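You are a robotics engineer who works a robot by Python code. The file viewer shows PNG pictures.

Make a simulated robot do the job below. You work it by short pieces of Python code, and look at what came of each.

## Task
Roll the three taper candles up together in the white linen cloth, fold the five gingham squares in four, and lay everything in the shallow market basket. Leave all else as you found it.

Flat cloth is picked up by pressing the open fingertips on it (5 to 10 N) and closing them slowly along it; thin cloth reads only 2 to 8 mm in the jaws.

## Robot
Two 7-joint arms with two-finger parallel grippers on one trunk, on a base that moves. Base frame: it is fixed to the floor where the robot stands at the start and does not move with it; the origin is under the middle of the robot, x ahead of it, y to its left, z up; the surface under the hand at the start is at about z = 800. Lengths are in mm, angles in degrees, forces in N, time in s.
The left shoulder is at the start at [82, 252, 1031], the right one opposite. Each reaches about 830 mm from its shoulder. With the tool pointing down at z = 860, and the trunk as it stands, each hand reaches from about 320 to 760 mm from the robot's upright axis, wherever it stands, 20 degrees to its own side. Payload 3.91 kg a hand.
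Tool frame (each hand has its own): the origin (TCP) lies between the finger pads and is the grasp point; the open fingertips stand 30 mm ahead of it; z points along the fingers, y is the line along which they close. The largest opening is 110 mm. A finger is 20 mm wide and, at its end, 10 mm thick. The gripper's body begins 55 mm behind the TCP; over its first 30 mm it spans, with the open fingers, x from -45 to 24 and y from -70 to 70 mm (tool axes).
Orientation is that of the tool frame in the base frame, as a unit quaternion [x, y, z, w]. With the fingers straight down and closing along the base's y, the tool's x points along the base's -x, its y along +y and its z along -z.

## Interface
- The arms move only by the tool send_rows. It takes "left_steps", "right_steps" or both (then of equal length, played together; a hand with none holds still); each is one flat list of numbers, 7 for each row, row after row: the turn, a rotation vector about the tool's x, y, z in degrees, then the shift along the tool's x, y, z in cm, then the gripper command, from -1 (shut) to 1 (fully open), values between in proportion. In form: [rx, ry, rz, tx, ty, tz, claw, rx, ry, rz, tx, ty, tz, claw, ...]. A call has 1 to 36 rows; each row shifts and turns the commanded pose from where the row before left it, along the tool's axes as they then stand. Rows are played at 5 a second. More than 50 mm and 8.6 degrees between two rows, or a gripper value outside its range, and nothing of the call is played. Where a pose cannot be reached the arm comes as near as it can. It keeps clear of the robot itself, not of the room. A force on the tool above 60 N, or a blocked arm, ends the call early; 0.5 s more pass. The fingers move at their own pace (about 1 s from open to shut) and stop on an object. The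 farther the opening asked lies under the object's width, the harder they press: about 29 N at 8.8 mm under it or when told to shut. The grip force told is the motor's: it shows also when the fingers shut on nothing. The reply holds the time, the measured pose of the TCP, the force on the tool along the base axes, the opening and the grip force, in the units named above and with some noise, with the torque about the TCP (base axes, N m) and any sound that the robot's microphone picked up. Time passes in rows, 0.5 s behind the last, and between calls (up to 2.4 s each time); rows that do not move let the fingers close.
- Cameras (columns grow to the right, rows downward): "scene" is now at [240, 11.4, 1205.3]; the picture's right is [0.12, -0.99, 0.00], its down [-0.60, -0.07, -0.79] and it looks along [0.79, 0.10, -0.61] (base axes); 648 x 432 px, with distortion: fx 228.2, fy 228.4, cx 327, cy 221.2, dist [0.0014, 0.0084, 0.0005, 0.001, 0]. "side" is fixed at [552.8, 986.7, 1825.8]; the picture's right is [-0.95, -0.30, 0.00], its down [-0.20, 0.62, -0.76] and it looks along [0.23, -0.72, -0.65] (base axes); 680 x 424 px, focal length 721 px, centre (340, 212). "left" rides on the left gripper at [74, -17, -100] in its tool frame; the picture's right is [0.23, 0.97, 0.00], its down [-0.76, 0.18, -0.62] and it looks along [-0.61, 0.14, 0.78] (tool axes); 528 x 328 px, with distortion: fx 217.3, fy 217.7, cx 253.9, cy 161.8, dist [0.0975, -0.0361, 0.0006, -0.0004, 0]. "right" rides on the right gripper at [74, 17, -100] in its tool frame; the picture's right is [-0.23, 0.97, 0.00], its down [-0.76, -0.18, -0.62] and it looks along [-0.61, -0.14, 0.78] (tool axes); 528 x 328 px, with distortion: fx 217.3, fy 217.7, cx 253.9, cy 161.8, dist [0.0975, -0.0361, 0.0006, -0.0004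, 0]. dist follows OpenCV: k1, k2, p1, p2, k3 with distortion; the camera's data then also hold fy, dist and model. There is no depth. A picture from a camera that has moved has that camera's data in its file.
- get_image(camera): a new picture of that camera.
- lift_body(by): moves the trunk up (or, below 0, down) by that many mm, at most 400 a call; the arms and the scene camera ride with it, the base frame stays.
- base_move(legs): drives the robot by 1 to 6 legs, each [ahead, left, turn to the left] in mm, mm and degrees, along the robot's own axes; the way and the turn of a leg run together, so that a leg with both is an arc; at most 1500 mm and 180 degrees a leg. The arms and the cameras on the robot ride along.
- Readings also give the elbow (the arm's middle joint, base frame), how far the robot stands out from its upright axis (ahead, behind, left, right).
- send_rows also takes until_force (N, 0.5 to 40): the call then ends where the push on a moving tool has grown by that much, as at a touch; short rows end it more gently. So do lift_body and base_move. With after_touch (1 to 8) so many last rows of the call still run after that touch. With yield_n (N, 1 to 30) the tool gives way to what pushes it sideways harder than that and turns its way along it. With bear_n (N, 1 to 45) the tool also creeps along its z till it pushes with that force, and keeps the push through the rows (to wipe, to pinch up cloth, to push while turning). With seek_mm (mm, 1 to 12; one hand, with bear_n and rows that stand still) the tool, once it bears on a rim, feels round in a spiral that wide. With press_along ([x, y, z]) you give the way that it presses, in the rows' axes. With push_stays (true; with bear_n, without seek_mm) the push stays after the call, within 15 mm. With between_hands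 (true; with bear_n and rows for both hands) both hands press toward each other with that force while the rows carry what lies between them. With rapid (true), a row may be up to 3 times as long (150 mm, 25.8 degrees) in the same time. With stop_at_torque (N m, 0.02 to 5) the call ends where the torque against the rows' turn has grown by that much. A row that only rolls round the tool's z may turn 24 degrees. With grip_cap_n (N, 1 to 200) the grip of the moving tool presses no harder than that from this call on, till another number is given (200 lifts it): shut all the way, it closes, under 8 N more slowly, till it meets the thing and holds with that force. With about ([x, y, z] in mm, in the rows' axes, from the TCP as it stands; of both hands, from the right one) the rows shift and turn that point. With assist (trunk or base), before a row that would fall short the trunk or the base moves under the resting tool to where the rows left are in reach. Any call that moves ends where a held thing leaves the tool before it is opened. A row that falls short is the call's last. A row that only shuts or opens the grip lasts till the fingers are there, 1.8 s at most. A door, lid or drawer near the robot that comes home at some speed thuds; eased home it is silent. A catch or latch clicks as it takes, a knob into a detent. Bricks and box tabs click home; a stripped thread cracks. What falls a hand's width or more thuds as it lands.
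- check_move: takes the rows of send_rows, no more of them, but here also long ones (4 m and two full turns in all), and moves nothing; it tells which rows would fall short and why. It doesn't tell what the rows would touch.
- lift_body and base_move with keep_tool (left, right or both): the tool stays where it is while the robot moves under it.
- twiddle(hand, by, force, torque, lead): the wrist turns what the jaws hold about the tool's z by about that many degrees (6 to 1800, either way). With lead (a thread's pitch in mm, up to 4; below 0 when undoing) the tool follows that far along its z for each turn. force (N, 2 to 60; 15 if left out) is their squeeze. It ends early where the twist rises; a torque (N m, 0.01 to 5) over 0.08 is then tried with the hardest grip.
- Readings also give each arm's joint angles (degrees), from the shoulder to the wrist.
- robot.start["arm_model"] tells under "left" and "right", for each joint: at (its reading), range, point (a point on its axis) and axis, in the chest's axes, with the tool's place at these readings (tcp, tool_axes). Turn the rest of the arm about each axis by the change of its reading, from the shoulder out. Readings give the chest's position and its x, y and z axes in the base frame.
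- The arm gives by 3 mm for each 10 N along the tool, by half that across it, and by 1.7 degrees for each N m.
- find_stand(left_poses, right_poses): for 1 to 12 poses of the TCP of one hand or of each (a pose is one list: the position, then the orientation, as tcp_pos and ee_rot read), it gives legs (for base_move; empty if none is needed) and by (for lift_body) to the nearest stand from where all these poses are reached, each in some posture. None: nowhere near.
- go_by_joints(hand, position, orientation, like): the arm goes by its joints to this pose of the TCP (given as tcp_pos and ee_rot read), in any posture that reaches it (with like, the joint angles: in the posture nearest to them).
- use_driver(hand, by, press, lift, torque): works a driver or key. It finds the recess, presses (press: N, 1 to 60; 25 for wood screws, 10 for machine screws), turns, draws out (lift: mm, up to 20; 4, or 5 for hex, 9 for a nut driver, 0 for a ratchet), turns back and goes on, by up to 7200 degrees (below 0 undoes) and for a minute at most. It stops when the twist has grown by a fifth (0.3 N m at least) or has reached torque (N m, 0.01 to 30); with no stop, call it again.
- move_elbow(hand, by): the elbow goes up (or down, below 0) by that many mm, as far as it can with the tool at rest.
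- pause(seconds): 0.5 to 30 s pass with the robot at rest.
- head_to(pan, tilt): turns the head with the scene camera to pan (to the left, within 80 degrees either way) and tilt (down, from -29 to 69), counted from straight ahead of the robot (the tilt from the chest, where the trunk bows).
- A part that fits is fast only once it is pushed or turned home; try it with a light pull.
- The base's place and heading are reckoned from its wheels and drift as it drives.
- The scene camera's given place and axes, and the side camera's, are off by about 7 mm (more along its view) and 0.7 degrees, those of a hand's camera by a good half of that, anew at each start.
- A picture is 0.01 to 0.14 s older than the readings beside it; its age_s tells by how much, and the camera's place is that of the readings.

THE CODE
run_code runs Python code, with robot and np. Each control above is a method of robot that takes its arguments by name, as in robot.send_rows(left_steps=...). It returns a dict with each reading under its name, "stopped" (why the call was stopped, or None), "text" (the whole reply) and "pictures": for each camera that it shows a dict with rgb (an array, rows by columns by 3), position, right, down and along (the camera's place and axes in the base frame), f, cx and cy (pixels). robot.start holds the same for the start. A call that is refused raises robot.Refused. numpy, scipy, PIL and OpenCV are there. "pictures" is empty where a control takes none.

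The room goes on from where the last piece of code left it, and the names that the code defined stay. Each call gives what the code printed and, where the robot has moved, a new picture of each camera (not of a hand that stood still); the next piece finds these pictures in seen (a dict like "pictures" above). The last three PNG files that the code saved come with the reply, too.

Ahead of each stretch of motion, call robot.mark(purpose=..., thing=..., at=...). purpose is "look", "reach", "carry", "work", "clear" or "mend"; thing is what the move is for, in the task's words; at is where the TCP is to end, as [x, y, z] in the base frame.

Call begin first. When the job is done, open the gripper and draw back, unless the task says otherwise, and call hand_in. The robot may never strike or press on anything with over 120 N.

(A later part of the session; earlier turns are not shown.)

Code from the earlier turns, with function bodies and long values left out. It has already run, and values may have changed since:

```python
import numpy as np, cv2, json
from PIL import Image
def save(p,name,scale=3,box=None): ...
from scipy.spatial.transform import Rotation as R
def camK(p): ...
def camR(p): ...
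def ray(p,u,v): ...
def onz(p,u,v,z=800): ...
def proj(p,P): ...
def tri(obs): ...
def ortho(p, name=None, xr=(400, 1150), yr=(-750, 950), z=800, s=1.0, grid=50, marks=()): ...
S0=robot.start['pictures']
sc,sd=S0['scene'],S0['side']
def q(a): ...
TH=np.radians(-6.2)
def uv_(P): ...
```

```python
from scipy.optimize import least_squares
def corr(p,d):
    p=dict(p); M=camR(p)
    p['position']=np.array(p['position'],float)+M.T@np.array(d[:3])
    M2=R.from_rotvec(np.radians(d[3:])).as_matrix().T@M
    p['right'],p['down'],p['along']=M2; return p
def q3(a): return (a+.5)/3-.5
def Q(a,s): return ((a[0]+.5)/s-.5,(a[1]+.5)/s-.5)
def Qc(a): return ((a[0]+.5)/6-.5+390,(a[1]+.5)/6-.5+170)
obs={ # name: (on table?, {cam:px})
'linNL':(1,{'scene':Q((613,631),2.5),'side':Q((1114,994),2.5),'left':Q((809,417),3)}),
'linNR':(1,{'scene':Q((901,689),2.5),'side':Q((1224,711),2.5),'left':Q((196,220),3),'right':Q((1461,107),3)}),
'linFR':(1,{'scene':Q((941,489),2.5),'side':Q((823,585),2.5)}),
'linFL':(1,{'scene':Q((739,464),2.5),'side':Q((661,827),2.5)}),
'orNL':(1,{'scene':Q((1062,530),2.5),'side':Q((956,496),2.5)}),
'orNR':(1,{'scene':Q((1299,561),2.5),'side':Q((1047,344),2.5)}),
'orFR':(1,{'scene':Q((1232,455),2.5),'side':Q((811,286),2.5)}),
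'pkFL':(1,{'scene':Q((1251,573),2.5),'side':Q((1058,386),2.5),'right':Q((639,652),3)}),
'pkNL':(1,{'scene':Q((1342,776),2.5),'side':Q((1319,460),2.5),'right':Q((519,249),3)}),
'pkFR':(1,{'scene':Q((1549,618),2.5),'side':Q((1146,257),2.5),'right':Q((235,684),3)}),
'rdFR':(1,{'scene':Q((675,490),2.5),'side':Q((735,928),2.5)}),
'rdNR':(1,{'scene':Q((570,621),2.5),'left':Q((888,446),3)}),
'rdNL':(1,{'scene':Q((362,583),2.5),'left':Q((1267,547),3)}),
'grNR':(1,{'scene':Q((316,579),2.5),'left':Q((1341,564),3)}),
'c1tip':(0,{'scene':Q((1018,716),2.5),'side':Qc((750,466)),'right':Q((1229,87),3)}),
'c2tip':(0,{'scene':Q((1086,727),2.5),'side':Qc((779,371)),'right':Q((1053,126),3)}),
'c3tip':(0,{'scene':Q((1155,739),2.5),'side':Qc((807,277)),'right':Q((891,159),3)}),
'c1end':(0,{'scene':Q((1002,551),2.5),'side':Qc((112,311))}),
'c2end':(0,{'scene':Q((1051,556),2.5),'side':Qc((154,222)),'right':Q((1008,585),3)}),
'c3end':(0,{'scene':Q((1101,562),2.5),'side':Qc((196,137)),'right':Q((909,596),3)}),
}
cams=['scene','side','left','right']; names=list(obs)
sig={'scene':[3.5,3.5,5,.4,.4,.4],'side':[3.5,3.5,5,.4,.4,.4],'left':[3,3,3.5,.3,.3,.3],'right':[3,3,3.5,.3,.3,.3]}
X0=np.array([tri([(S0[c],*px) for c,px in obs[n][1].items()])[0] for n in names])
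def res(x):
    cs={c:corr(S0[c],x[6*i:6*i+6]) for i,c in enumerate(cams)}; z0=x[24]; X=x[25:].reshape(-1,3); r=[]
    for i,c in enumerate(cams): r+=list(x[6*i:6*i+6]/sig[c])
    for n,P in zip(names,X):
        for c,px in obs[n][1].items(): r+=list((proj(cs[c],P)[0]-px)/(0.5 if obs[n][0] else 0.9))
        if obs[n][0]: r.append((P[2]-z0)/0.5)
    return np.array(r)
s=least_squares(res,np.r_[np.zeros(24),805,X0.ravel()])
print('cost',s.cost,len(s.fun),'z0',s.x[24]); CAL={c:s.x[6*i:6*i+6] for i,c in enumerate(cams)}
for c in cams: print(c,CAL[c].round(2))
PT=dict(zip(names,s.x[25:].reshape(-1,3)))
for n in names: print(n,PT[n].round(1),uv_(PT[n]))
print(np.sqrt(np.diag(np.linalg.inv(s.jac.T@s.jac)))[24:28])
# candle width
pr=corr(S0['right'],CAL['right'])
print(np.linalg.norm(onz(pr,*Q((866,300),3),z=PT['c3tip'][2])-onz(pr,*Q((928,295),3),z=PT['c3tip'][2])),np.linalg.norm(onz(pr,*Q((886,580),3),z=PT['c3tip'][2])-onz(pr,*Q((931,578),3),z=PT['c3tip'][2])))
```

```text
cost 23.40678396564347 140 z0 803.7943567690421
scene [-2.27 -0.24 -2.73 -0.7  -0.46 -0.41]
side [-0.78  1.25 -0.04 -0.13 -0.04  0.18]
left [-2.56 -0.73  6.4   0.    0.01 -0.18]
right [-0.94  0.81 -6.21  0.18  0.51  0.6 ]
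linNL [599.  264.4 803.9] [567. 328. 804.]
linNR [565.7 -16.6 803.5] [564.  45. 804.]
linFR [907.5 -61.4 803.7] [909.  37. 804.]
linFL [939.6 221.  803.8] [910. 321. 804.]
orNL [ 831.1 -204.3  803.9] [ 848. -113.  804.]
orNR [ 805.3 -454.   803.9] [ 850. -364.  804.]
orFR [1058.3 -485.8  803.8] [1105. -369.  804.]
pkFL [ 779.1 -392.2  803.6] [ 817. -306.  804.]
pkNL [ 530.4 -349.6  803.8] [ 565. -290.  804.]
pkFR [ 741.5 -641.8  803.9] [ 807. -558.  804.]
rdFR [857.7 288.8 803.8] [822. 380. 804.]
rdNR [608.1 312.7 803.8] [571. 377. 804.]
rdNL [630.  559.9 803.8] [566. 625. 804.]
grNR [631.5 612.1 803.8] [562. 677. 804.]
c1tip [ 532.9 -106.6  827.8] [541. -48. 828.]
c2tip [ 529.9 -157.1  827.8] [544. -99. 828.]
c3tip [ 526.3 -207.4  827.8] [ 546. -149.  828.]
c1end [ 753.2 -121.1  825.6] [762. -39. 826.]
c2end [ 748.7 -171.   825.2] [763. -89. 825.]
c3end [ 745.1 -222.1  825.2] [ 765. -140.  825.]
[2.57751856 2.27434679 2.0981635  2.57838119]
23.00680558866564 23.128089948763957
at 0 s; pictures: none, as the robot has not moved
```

```python
AM=robot.start['arm_model']
ST=dict(robot.start)
def chestT(st):
    return np.array(st['chest position'],float), np.array(st['chest axes'],float).T
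def fk(h,qd,full=False):
    m=AM[h]; Rm=np.eye(3); t=np.zeros(3); axs=[];pts=[]
    for i in range(7):
        a=np.array(m['axis'][i]); a=a/np.linalg.norm(a); p=np.array(m['point'][i])
        axs.append(Rm@a); pts.append(Rm@p+t)
        Ri=R.from_rotvec(a*np.radians(qd[i]-m['at'][i])).as_matrix()
        t=Rm@(p-Ri@p)+t; Rm=Rm@Ri
    P=Rm@np.array(m['tcp'])+t; O=Rm@np.array(m['tool_axes']).T
    return (P,O,np.array(axs),np.array(pts)) if full else (P,O)
def ik(h,P,O,q0=None,ch=None,margin=3):
    cp,cR=ch or chestT(ST); Pc=cR.T@(np.array(P)-cp); Oc=cR.T@O
    rg=np.array(AM[h]['range']); q0=np.array(AM[h]['at'] if q0 is None else q0,float)
    lo,hi=rg[:,0]+margin,rg[:,1]-margin
    def f(q):
        p,o=fk(h,q); return np.r_[p-Pc,R.from_matrix(o@Oc.T).as_rotvec()*300,(q-q0)*0.01]
    s=least_squares(f,np.clip(q0,lo+.1,hi-.1),bounds=(lo,hi),max_nfev=60)
    return s.x,np.linalg.norm(s.fun[:6])
def Rz(a): return R.from_euler('z',a,degrees=True).as_matrix()
def Ry(a): return R.from_euler('y',a,degrees=True).as_matrix()
def Rx(a): return R.from_euler('x',a,degrees=True).as_matrix()
DOWN=np.diag([-1.,1,-1])
# tilt>0 : fingers point forward
for h,sg in(('right',-1),('left',1)):
  if h=='left': break
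  for x in (380,450,520,600,680,760):
    out=[]
    for tilt in (-45,-30,-15,0,15,30,45,60,75):
        O=Ry(-tilt)@Rz(-90*sg)@DOWN
        qq,e=ik(h,[x,80*sg,840],O); out.append('%d:%s'%(tilt,'ok' if e<1.5 else '%.0f'%e))
    print(h,x,out)
for x in (450,550,650):
  for y in (-300,-150,0):
    out=[]
    for tilt in (-60,-45,-30,-15,0,15,30,45,60):
        O=Rx(tilt)@DOWN
        qq,e=ik('right',[x,y,840],O); out.append('%d:%s'%(tilt,'ok' if e<1.5 else '%.0f'%e))
    print('lat',x,y,out)
```

```text
right 380 ['-45:ok', '-30:ok', '-15:ok', '0:ok', '15:ok', '30:3', '45:24', '60:30', '75:19']
right 450 ['-45:ok', '-30:ok', '-15:ok', '0:ok', '15:ok', '30:ok', '45:ok', '60:ok', '75:ok']
right 520 ['-45:ok', '-30:ok', '-15:ok', '0:ok', '15:ok', '30:ok', '45:ok', '60:ok', '75:ok']
right 600 ['-45:36', '-30:ok', '-15:ok', '0:ok', '15:ok', '30:ok', '45:ok', '60:ok', '75:ok']
right 680 ['-45:100', '-30:62', '-15:23', '0:ok', '15:ok', '30:ok', '45:ok', '60:ok', '75:ok']
right 760 ['-45:168', '-30:129', '-15:89', '0:48', '15:8', '30:ok', '45:ok', '60:ok', '75:ok']
lat 450 -300 ['-60:ok', '-45:ok', '-30:ok', '-15:ok', '0:ok', '15:ok', '30:ok', '45:ok', '60:ok']
lat 450 -150 ['-60:ok', '-45:ok', '-30:ok', '-15:ok', '0:ok', '15:ok', '30:ok', '45:ok', '60:ok']
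lat 450 0 ['-60:26', '-45:ok', '-30:ok', '-15:ok', '0:ok', '15:ok', '30:ok', '45:ok', '60:ok']
lat 550 -300 ['-60:ok', '-45:ok', '-30:ok', '-15:ok', '0:ok', '15:ok', '30:ok', '45:ok', '60:ok']
lat 550 -150 ['-60:ok', '-45:ok', '-30:ok', '-15:ok', '0:ok', '15:ok', '30:ok', '45:ok', '60:ok']
lat 550 0 ['-60:43', '-45:ok', '-30:ok', '-15:ok', '0:ok', '15:ok', '30:ok', '45:ok', '60:ok']
lat 650 -300 ['-60:ok', '-45:ok', '-30:ok', '-15:ok', '0:ok', '15:ok', '30:ok', '45:ok', '60:ok']
lat 650 -150 ['-60:ok', '-45:ok', '-30:ok', '-15:ok', '0:ok', '15:ok', '30:ok', '45:ok', '60:ok']
lat 650 0 ['-60:76', '-45:47', '-30:23', '-15:ok', '0:ok', '15:ok', '30:ok', '45:ok', '60:ok']
at 0 s; pictures: none, as the robot has not moved
```

```python
def upd(r,show=True):
    for k,v in r.items():
        if k not in('pictures','text'): ST[k]=v
    if show: rep(r)
    return r
def rep(r):
    s='t=%.1f stop=%s'%(r.get('time',-1),r.get('stopped'))
    for h in('left','right'):
        if h+'_tcp_pos' in r: s+='\n  %s %s w=%s gf=%s F=%s T=%s'%(h[0],r[h+'_tcp_pos'],r[h+'_gripper_width'],r[h+'_finger_force'],r[h+'_wrist_force'],r[h+'_ft_torque'])
    known=set(robot.start)
    for k in r:
        if k not in known: s+='\n  %s: %s'%(k,r[k])
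    print(s)
def pose(h): return np.array(ST[h+'_tcp_pos'],float), R.from_quat(ST[h+'_ee_rot']).as_matrix()
GW={'left':110.,'right':110.}
def mkrows(h,seq,start=None):
    P0,O0=start or pose(h); out=[]
    for P,O,w in seq:
        out+=list(R.from_matrix(O0.T@O).as_rotvec(degrees=True))+list(O0.T@(P-P0)/10)+[float(np.clip(w/55-1,-1,1))]
        P0,O0=P,O
    return [float(x) for x in out]
from scipy.ndimage import gaussian_filter1d
def plan(wps,v=200,w=38,rnd=18,acc=2,n=None,starts=None):
    """wps: {hand:[(P,O,width),...]} same count for each hand -> {hand: rows of poses}; corners rounded"""
    hs=list(wps); K=len(wps[hs[0]]); full={}
    for h in hs:
        P0,O0=(starts or {}).get(h) or pose(h)
        full[h]=[(P0,O0,GW[h])]+[(np.array(a,float),b,c) for a,b,c in wps[h]]
    vs=np.broadcast_to(v,(K,)); dur=[]
    for k in range(K):
        d=1e-3
        for h in hs:
            a,b=full[h][k],full[h][k+1]
            d=max(d,np.linalg.norm(b[0]-a[0])/vs[k],R.from_matrix(a[1].T@b[1]).magnitude()*57.3/w)
        dur.append(d)
    T=np.r_[0,np.cumsum(dur)]; dt=0.01; pad=0.5
    ts=np.arange(-pad,T[-1]+pad,dt); sg=rnd/200/dt
    tot=T[-1]+2*0.12
    N=n or max(1,int(np.ceil(tot/0.2)))
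    tq=np.linspace(-0.12,T[-1]+0.12,N+1)[1:]
    out={}
    for h in hs:
        qs=[R.from_matrix(x[1]).as_quat() for x in full[h]]
        for k in range(1,len(qs)):
            if qs[k]@qs[k-1]<0: qs[k]=-qs[k]
        from scipy.spatial.transform import Slerp
        qq=Slerp(T,R.from_quat(qs))(np.clip(ts,0,T[-1])).as_quat()
        for k in range(1,len(qq)):
            if qq[k]@qq[k-1]<0: qq[k]=-qq[k]
        A=np.array([np.r_[x[0],x[2]] for x in full[h]])
        D=np.c_[np.stack([np.interp(ts,T,A[:,i]) for i in range(4)],1),qq]
        if sg>0: D=gaussian_filter1d(D,sg,axis=0,mode='nearest')
        E=np.stack([np.interp(tq,ts,D[:,i]) for i in range(8)],1)
        seq=[(e[:3],R.from_quat(e[4:]).as_matrix(),e[3]) for e in E]
        seq[-1]=full[h][-1]; out[h]=seq
    return out
def check(seqs):
    a={h+'_steps':mkrows(h,s) for h,s in seqs.items()}
    r=robot.check_move(**a); return r['text']
CMD={}
def play(seqs,show=True,starts=None,**kw):
    N=len(next(iter(seqs.values()))); assert N<=36,N
    a={h+'_steps':mkrows(h,s,(starts or {}).get(h)) for h,s in seqs.items()}
    r=robot.send_rows(**a,**kw)
    for h,s in seqs.items(): GW[h]=s[-1][2]; CMD[h]=(s[-1][0],s[-1][1])
    return upd(r,show)
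def grip(ws,n=1,show=True,**kw):
    a={}
    for h,w in ws.items():
        wl=np.linspace(GW[h],w,n+1)[1:] if np.isscalar(w) else w
        a[h+'_steps']=[float(x) for wi in wl for x in (0,0,0,0,0,0,np.clip(wi/55-1,-1,1))]; GW[h]=float(wl[-1])
    return upd(robot.send_rows(**a,**kw),show)
def drive_to(x,y,hd,**kw):
    x0,y0,h0=ST['robot x, y, heading']; th=hd-h0
    d=Rz(-(h0+th/2))[:2,:2]@np.array([x-x0,y-y0])
    if abs(th)>1e-3: d=d*np.radians(th/2)/np.sin(np.radians(th/2))
    r=robot.base_move(legs=[[float(d[0]),float(d[1]),float(th)]],**kw); upd(r); print(ST['robot x, y, heading'],ST['stands out']); return r
def shot(c,n=1):
    ps=[robot.get_image(camera=c)['pictures'][c] for i in range(n)]
    p=dict(ps[-1]); p['rgb']=np.mean([x['rgb'] for x in ps],0).round().astype(np.uint8)
    p['raw']=dict(p); p2=corr(p,CAL[c]); return p2
robot.mark(purpose='reach',thing='taper candles',at=[643,-114,849])
r=drive_to(235,125,-6.5)
print(r['text'])
```

```text
t=2.2 stop=None
  l [745.9, 279.9, 1009.3] w=110.1 gf=0.1 F=[0.0, -0.2, -0.3] T=[0.03, -0.01, -0.01]
  r [744.3, -194.5, 959.8] w=110.1 gf=0.1 F=[-0.2, 0.0, 0.1] T=[0.01, -0.02, -0.01]
[234.7, 122.4, -6.3] [590.0, 320.0, 530.0, 540.0]
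time: 2.2
left_tcp_pos: [745.9, 279.9, 1009.3]
left_ee_rot: [0.06, 0.998, 0.002, -0.001]
left_wrist_force: [0.0, -0.2, -0.3]
left_ft_torque: [0.03, -0.01, -0.01]
left_gripper_width: 110.1
left_finger_force: 0.1
left_joint angles: [152.3, 44.2, -97.6, 103.8, 112.5, -97.4, 59.3]
left_elbow: [597.9, 545.9, 1150.2]
right_tcp_pos: [744.3, -194.5, 959.8]
right_ee_rot: [0.06, 0.998, -0.003, -0.002]
right_wrist_force: [-0.2, 0.0, 0.1]
right_ft_torque: [0.01, -0.02, -0.01]
right_gripper_width: 110.1
right_finger_force: 0.1
right_joint angles: [142.3, 45.5, -95.2, 95.2, 103.3, -97.1, 50.1]
right_elbow: [502.9, -380.9, 1107.0]
trunk travel left (down, up): [-291.0, 223.0]
robot x, y, heading: [234.7, 122.4, -6.3]
stands out: [590.0, 320.0, 530.0, 540.0]
chest position: [300.0, 114.5, 1041.8]
chest axes: [[0.8226, -0.0959, -0.5605], [0.1157, 0.9933, -0.0002], [0.5568, -0.0647, 0.8281]]
head pan, tilt: [7.0, 37.4]
at 2 s; pictures: scene, right, left, side
```

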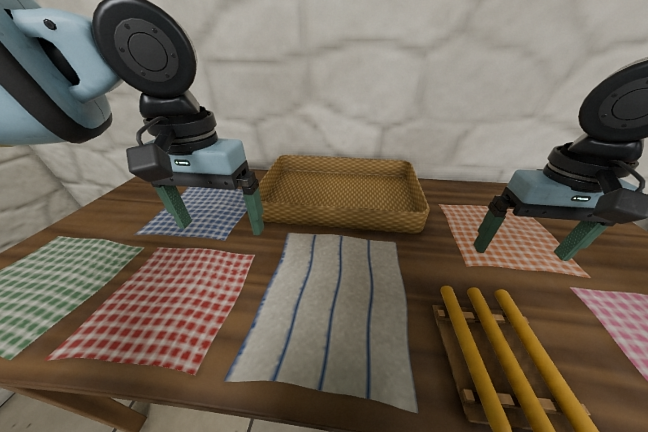

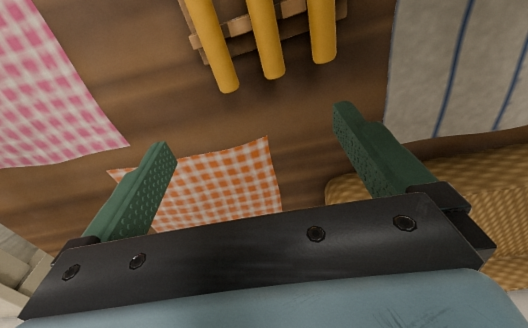

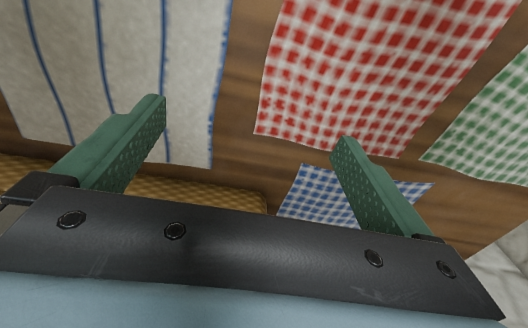

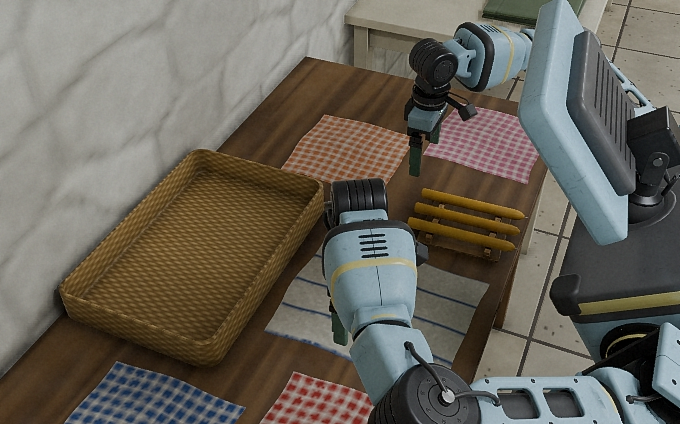

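```python
S1={c:shot(c,4) for c in cams}
robot.mark(purpose='look',thing='white linen cloth and candles')
r=upd(robot.head_to(pan=0,tilt=57))
S2={'scene':shot('scene',4)}
save(S2['scene'],'a.png',2.5)
mk=[PT[n] for n in PT]
ortho(S2['scene'],'b.png',xr=(480,1200),yr=(-600,900),z=803.8,s=1.1,marks=[PT[n] for n in PT if n[0]!='c'])
a=ortho(S2['scene'],None,xr=(500,800),yr=(-280,-40),z=826,s=3,marks=[PT[n] for n in PT if n[0]=='c'])
b=ortho(S1['right'],None,xr=(500,800),yr=(-280,-40),z=826,s=3,marks=[PT[n] for n in PT if n[0]=='c'])
Image.fromarray(np.hstack([a,b])).save('c.png')
```

```text
t=3.5 stop=None
  l [746.0, 279.9, 1009.6] w=110.1 gf=0.0 F=[-0.2, 0.1, -0.1] T=[-0.01, -0.03, -0.01]
  r [744.3, -194.5, 960.0] w=110.1 gf=0.1 F=[-0.2, 0.2, 0.1] T=[-0.03, -0.03, 0.0]
at 3 s; pictures: scene, side, a.png, b.png, c.png
```

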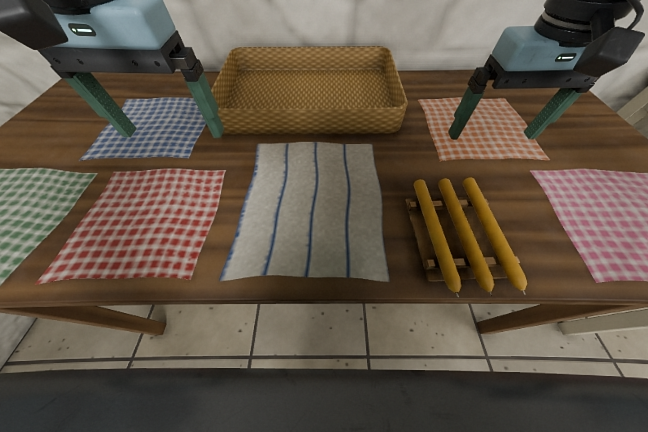

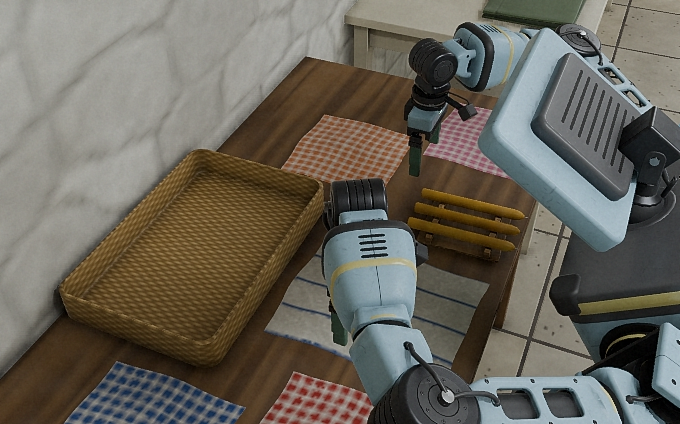

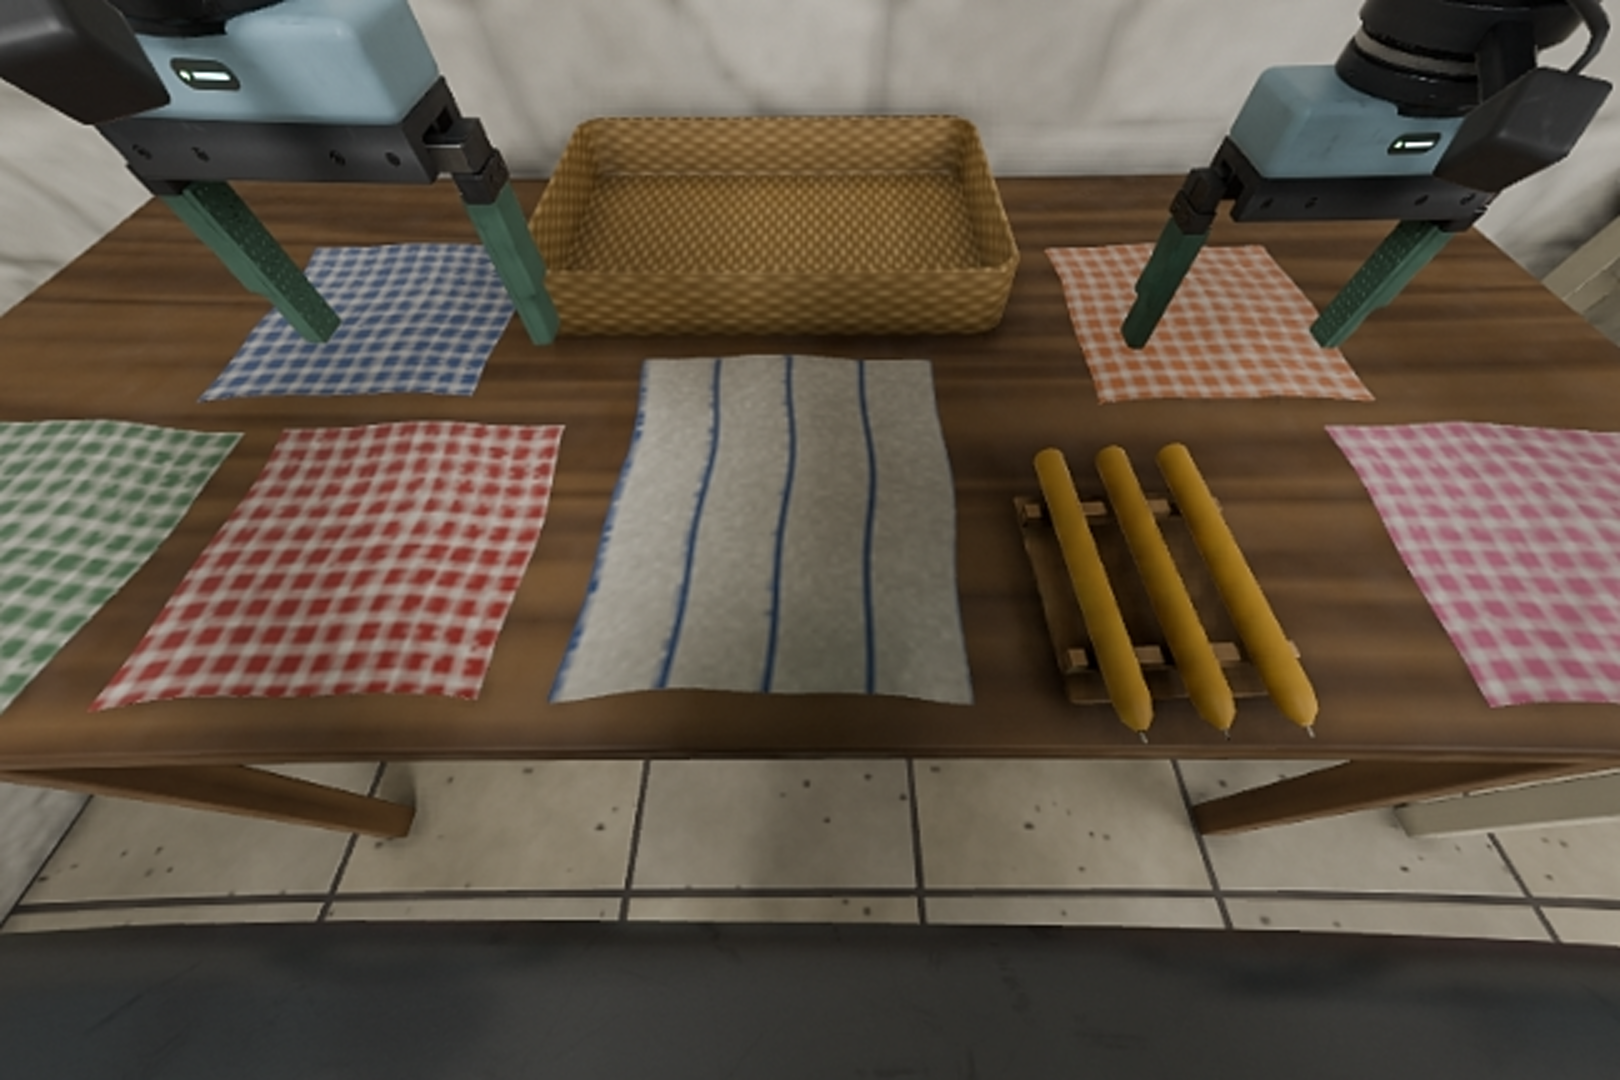

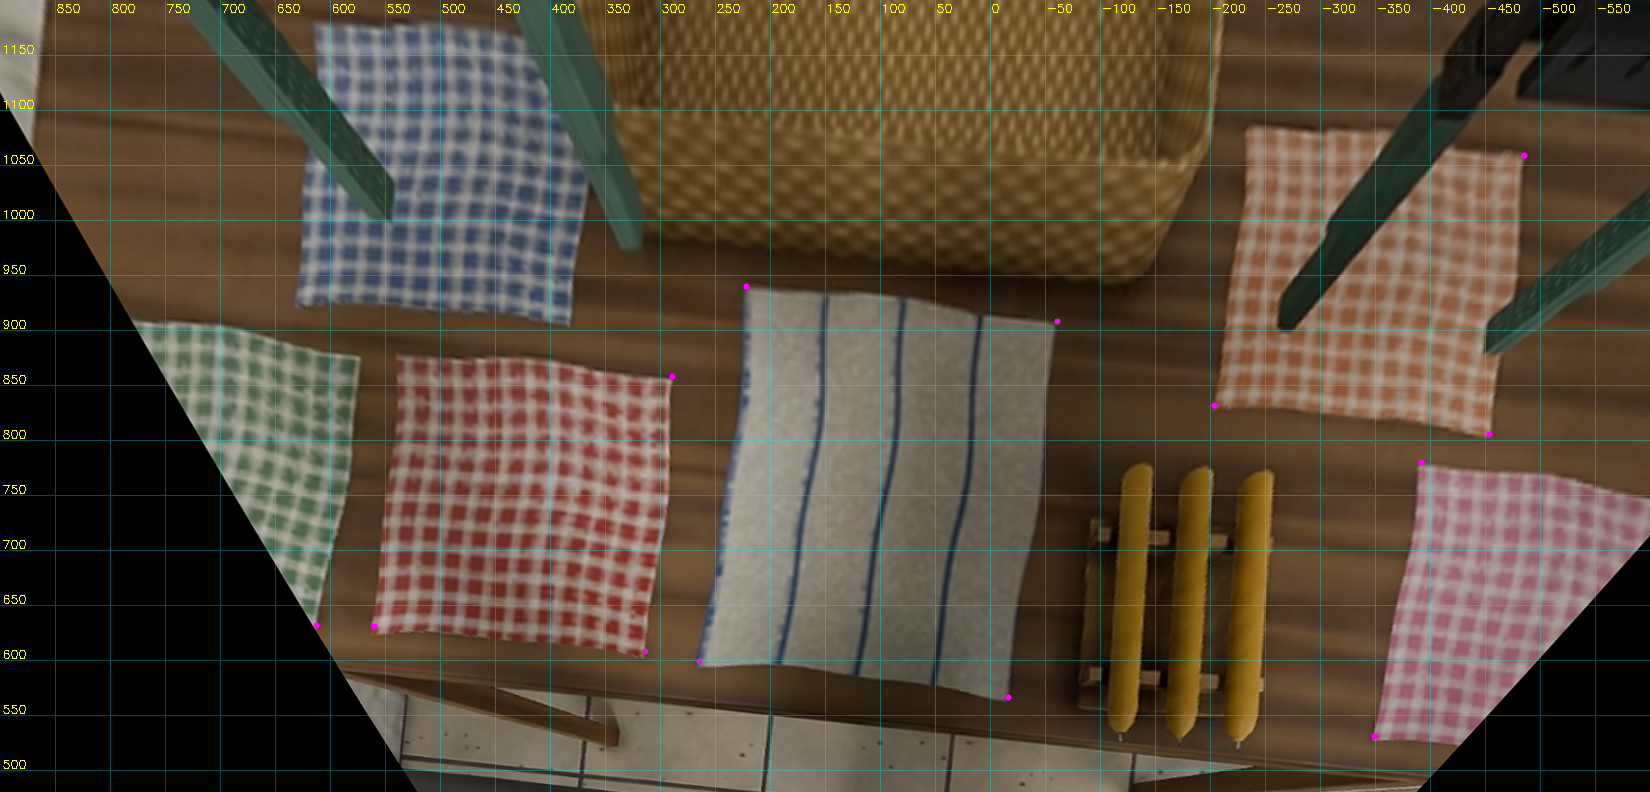

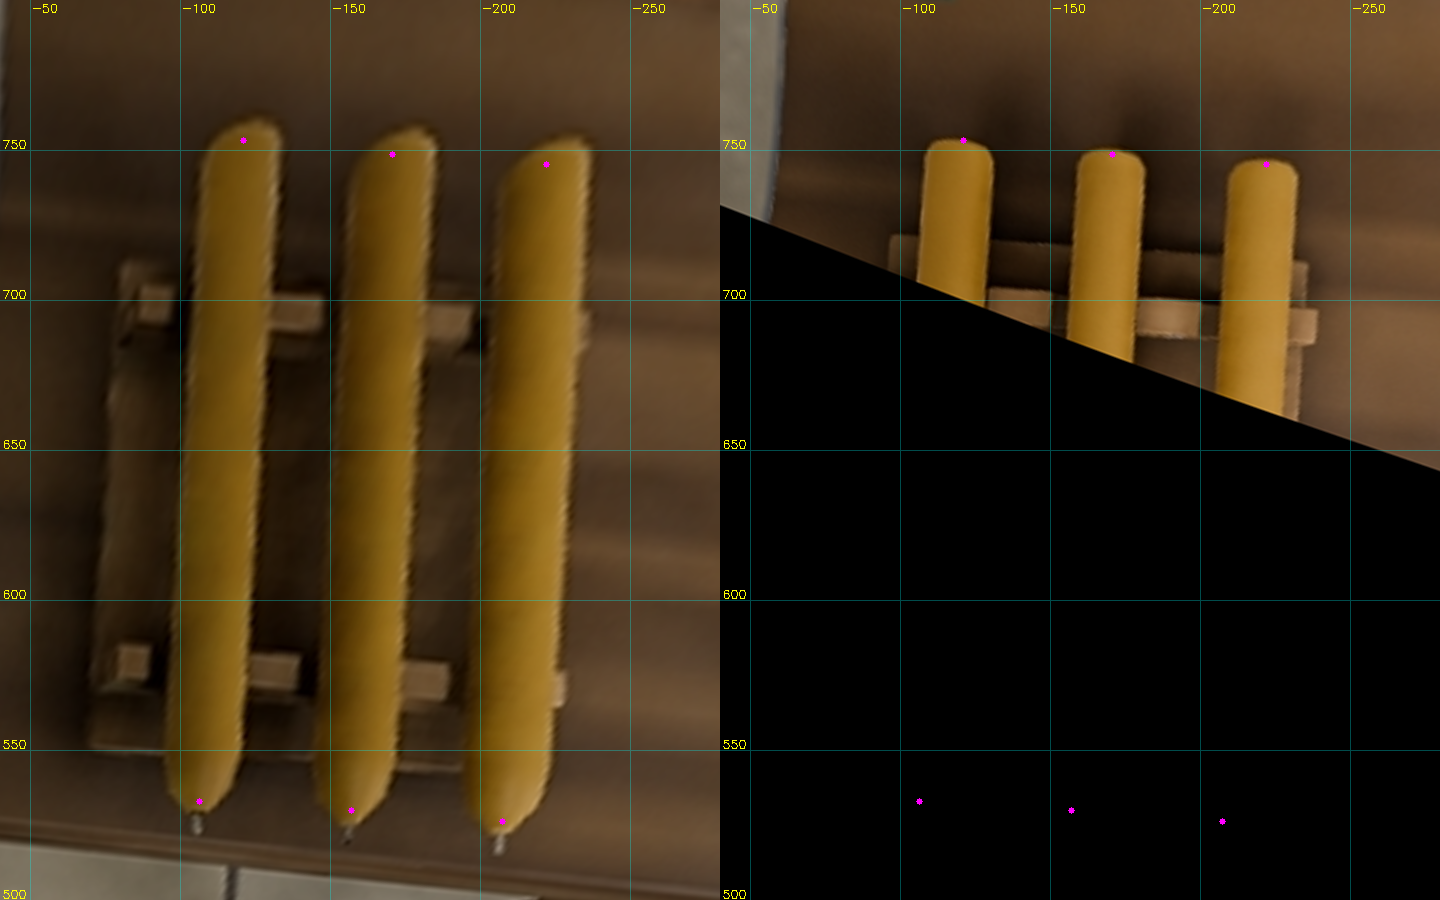

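```python
OC=Rz(-3.8)@DOWN
C=[np.array([644.,-113.3]),np.array([640.5,-163.6]),np.array([637.,-214.])]
robot.mark(purpose='reach',thing='first taper candle',at=[*C[0],849])
sq=plan({'right':[([*(C[0]+[8,-6]),905],OC,46),([*C[0],885],OC,42)]})
print(len(sq['right']),check(sq))
r=play(sq); print(CMD['right'][0], R.from_matrix(CMD['right'][1].T@pose('right')[1]).as_rotvec(degrees=True))
p=shot('right',2)
def drawpts(p,P,name,scale=3,box=None):
    im=p['rgb']; uv=proj(p,P)
    if box: im=im[box[1]:box[3],box[0]:box[2]]; uv=uv-box[:2]
    im=cv2.resize(np.ascontiguousarray(im),None,fx=scale,fy=scale,interpolation=cv2.INTER_CUBIC)
    for u,v in uv: 
        if abs(u)<2000: cv2.circle(im,(int((u+.5)*scale),int((v+.5)*scale)),3,(255,0,255),-1)
    Image.fromarray(im).save(name)
def tips(h):
    P,O=pose(h); w=ST[h+'_gripper_width']/2
    return [P+O@np.array([x,s*y,30]) for s in(1,-1) for x in(-10,10) for y in (w,w+10)]
drawpts(p,tips('right')+[PT[n] for n in PT if n[0]=='c']+[[*C[0],826]],'a.png')
drawpts(shot('scene',2),tips('right')+tips('left'),'b.png',2.5)
```

```text
6 every row is in reach
t=5.1 stop=None
  l [745.8, 279.7, 1009.7] w=110.1 gf=0.1 F=[-0.3, -0.3, -0.1] T=[0.04, -0.04, 0.0]
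  r [644.0, -113.7, 885.2] w=42.4 gf=0.0 F=[-0.2, 0.0, 0.0] T=[-0.01, -0.02, 0.0]
  right joints allow a turn about the tool's z of: [100.0, -240.0]
[ 644.  -113.3  885. ] [-0.11458067  0.00380103 -0.01606916]
at 5 s; pictures: scene, right, side, a.png, b.png
```

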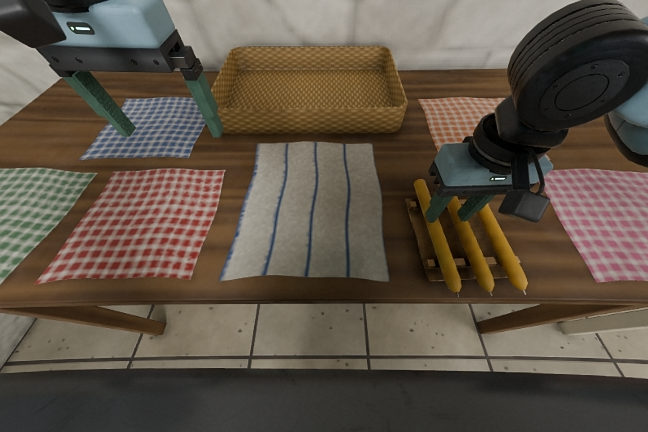

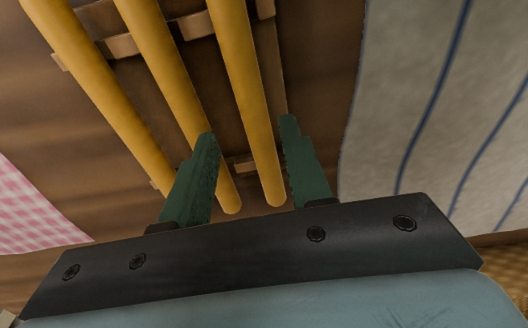

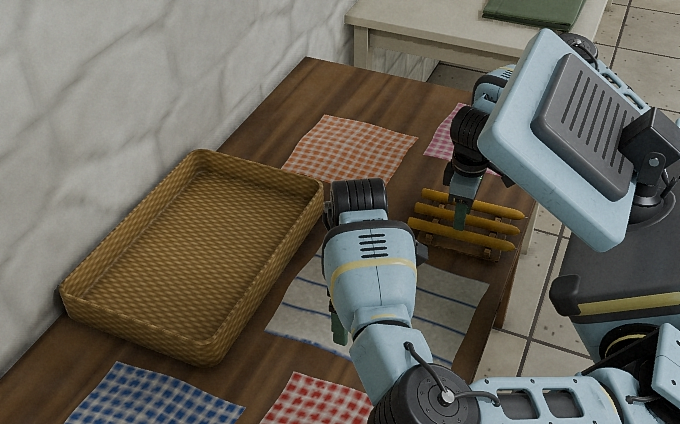

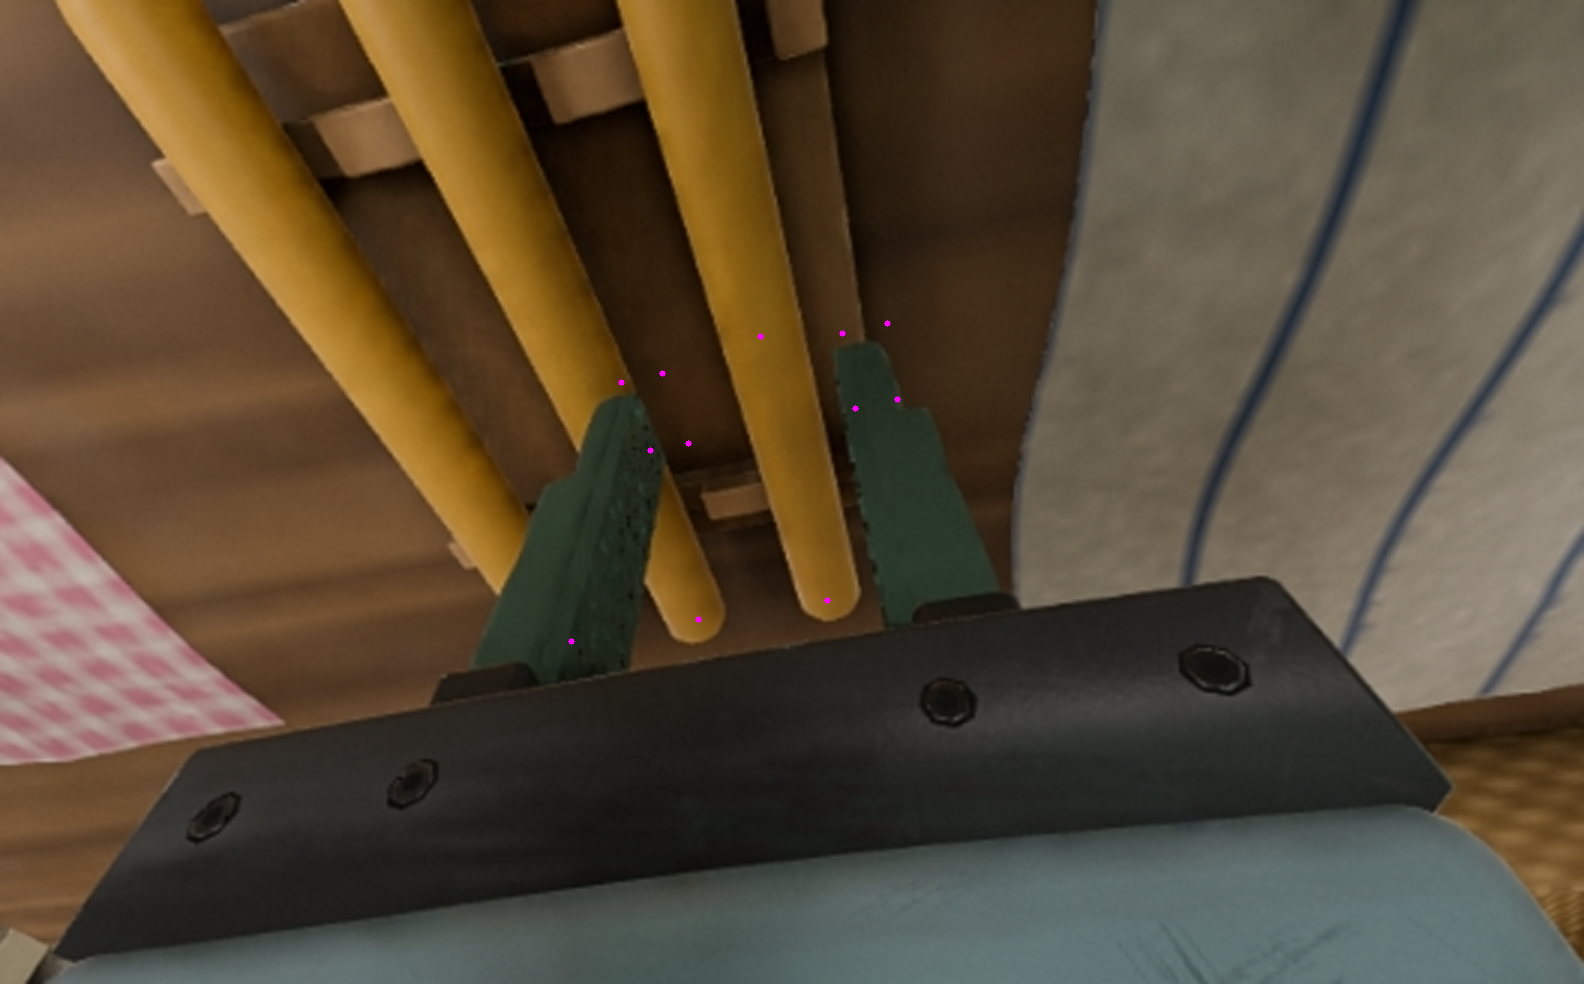

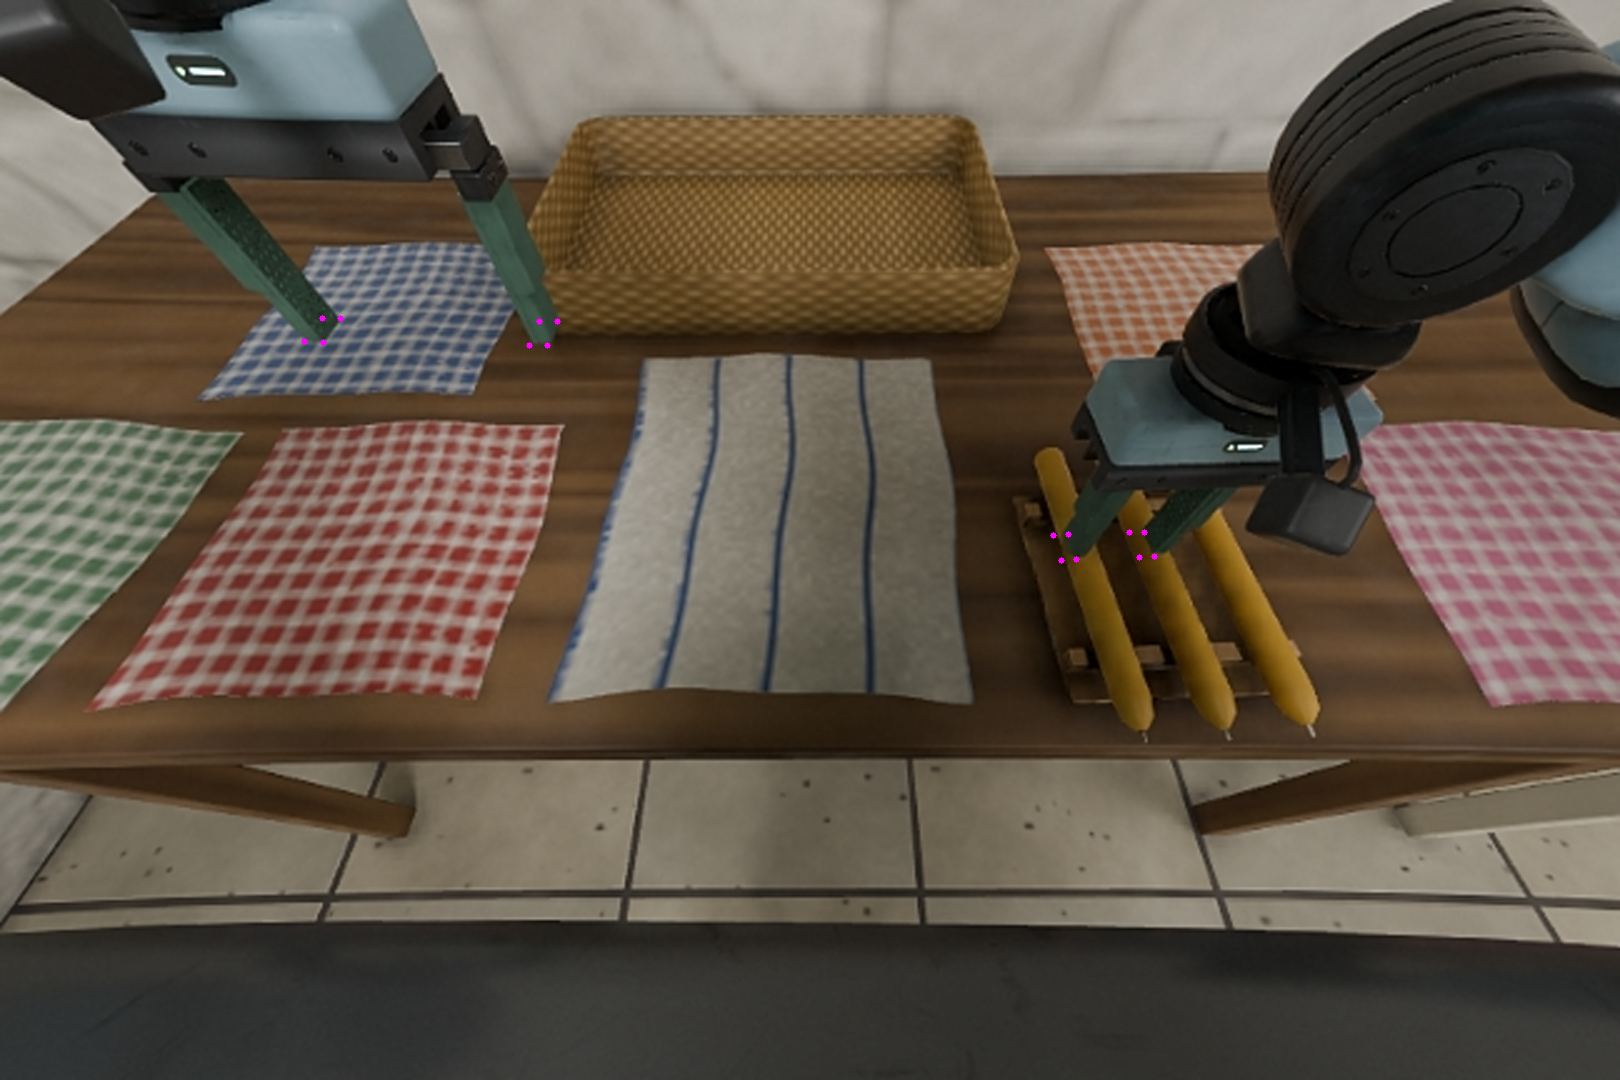

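```python
def fitcam(sets):
    def f(d):
        r=list(d/np.array([2.3,2.3,2.3,.25,.25,.25]))
        for p,P,O,pts in sets:
            pc=corr(p,d)
            for X,px in pts: r+=list((proj(pc,P+O@np.array(X,float))[0]-Q(px,3))/0.7)
        return np.array(r)
    s=least_squares(f,np.zeros(6)); print(s.x.round(2),s.fun[6:].round(1)); return s.x
st=robot.start
def ps(st,h): return np.array(st[h+'_tcp_pos']),R.from_quat(st[h+'_ee_rot']).as_matrix()
HC={}
HC['right']=fitcam([(S0['right'],*ps(st,'right'),[((10,55,30),(1000,313)),((-10,55,30),(1000,388)),((10,-55,30),(497,426)),((-10,-55,30),(532,487))]),
  (p['raw'],*pose('right'),[((10,21.2,30),(835,350)),((10,-21.2,30),(637,395)),((-10,-21.2,30),(665,462))])])
HC['left']=fitcam([(S0['left'],*ps(st,'left'),[((10,-55,30),(496,290)),((-10,-55,30),(497,378)),((10,55,30),(1025,405)),((-10,55,30),(989,472))])])
CALW=dict(CAL); CAL['right']=HC['right']; CAL['left']=HC['left']
p=corr(p['raw'],HC['right'])
# candle centre lines and their height from the 50 mm spacing / 22 mm width
def candle_line(p,e1,e2,rad=11):
    # two edge lines (pairs of px) -> axis
    ns=[]
    for e in(e1,e2):
        o,d1=ray(p,*Q(e[0],3)); o,d2=ray(p,*Q(e[1],3)); n=np.cross(d1,d2); ns.append(n/np.linalg.norm(n))
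    return ns
for z in (818,822,826):
    print(z,[onz(p,*Q(a,3),z=z).round(1) for a in [(680,0),(760,320),(822,580),(405,0),(690,600),(140,0)]])
    print('   w',np.linalg.norm(onz(p,*Q((618,5),3),z=z)-onz(p,*Q((738,-15),3),z=z)))
ortho(p,'a.png',xr=(540,800),yr=(-260,-20),z=822,s=3.5,grid=20)
```

```text
[ 3.65 -4.97  3.4   0.08  0.11  0.48] [-0.4 -1.  -0.1  3.8 -1.5 -2.3  1.3  1.1 -1.7 -0.4  1.1 -1.9  1.9  0.5]
[-0.56 -1.35  8.17 -0.02 -0.06  0.07] [ 0.2 -0.7  1.1  0.7  0.5 -1.2 -2.   1.2]
818 [array([ 574.4, -104.4,  818. ]), array([ 640.9, -109. ,  818. ]), array([ 741.4, -117.4,  818. ]), array([ 559.6, -155. ,  818. ]), array([ 736.8, -166. ,  818. ]), array([ 545.6, -202.7,  818. ])]
   w 23.637316125354864
822 [array([ 574.3, -104. ,  822. ]), array([ 639.1, -108.5,  822. ]), array([ 737.2, -116.6,  822. ]), array([ 559.9, -153.3,  822. ]), array([ 732.7, -164. ,  822. ]), array([ 546.2, -199.9,  822. ])]
   w 23.053468373033585
826 [array([ 574.2, -103.6,  826. ]), array([ 637.4, -108. ,  826. ]), array([ 733. , -115.9,  826. ]), array([ 560.2, -151.7,  826. ]), array([ 728.6, -162.1,  826. ]), array([ 546.9, -197.1,  826. ])]
   w 22.469620620712274
at 5 s; pictures: a.png
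```

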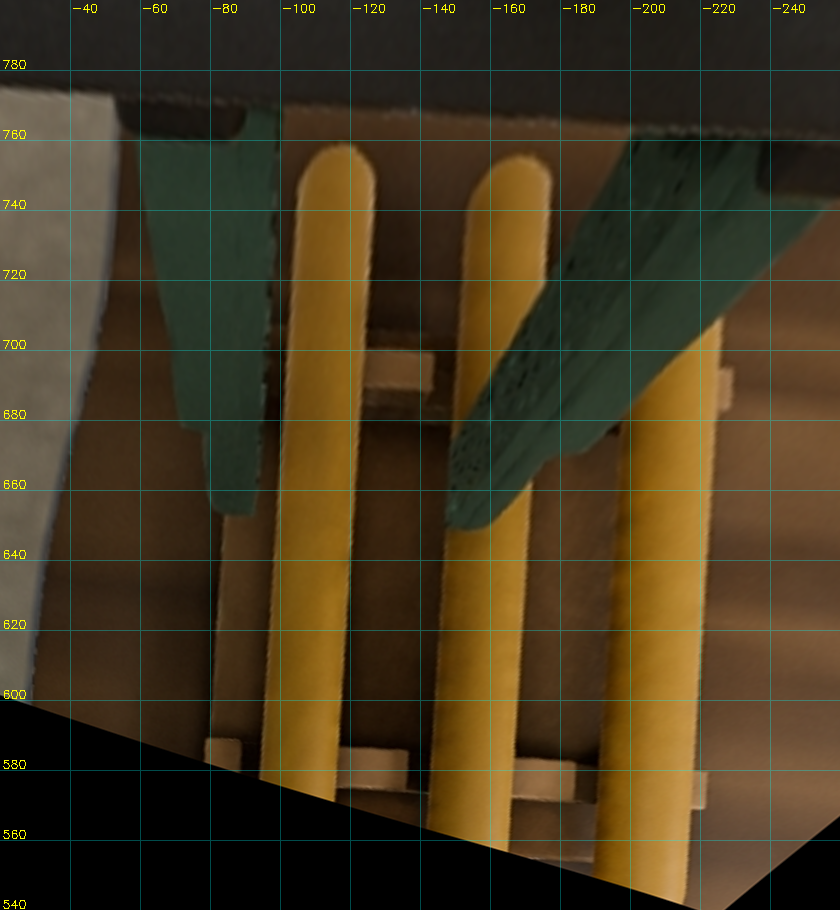

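```python
DY=np.array([0,4.2])
robot.mark(purpose='reach',thing='first taper candle',at=[*(C[0]+DY),843])
sq=plan({'right':[([*(C[0]+DY),868],OC,42),([*(C[0]+DY),843],OC,42)]},v=90)
r=play(sq)
r=grip({'right':[0]},grip_cap_n=15)
print(r['text'])
p=shot('right',2); drawpts(p,tips('right'),'a.png')
```

```text
t=6.2 stop=None
  l [745.9, 279.9, 1009.6] w=110.1 gf=0.0 F=[-0.4, -0.3, -0.2] T=[0.05, -0.05, 0.0]
  r [644.2, -108.9, 842.3] w=42.4 gf=0.0 F=[0.0, 0.4, 0.0] T=[-0.06, 0.0, 0.0]
  right joints allow a turn about the tool's z of: [100.0, -240.0]
t=7.6 stop=None
  l [745.9, 279.9, 1009.6] w=110.1 gf=0.1 F=[-0.3, -0.3, -0.1] T=[0.04, -0.04, -0.01]
  r [644.1, -108.7, 842.3] w=21.3 gf=14.1 F=[-0.1, 0.4, 0.0] T=[-0.05, 0.02, 0.01]
  left_mean force: [-0.27, -0.33, -0.12]
  right_mean force: [-0.06, 0.39, 0.04]
  right joints allow a turn about the tool's z of: [100.0, -240.0]
time: 7.6
left_tcp_pos: [745.9, 279.9, 1009.6]
left_ee_rot: [0.06, 0.998, 0.002, -0.001]
left_wrist_force: [-0.3, -0.3, -0.1]
left_mean force: [-0.27, -0.33, -0.12]
left_ft_torque: [0.04, -0.04, -0.01]
left_gripper_width: 110.1
left_finger_force: 0.1
left_joint angles: [152.5, 44.2, -97.5, 103.7, 112.6, -97.5, 59.3]
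left_elbow: [598.9, 546.0, 1149.0]
right_tcp_pos: [644.1, -108.7, 842.3]
right_ee_rot: [0.032, 0.999, 0.001, 0.0]
right_wrist_force: [-0.1, 0.4, 0.0]
right_mean force: [-0.06, 0.39, 0.04]
right_ft_torque: [-0.05, 0.02, 0.01]
right_gripper_width: 21.3
right_finger_force: 14.1
right_joint angles: [132.7, 46.3, -99.4, 123.2, 93.3, -84.1, 73.3]
right_elbow: [509.0, -385.0, 1062.1]
right joints allow a turn about the tool's z of: [100.0, -240.0]
trunk travel left (down, up): [-291.0, 223.0]
robot x, y, heading: [235.1, 122.6, -6.3]
stands out: [540.0, 320.0, 530.0, 540.0]
chest position: [300.1, 114.6, 1040.8]
chest axes: [[0.8223, -0.0958, -0.561], [0.1158, 0.9933, 0.0], [0.5572, -0.0649, 0.8278]]
head pan, tilt: [-0.1, 56.9]
at 8 s; pictures: scene, right, side, a.png
```

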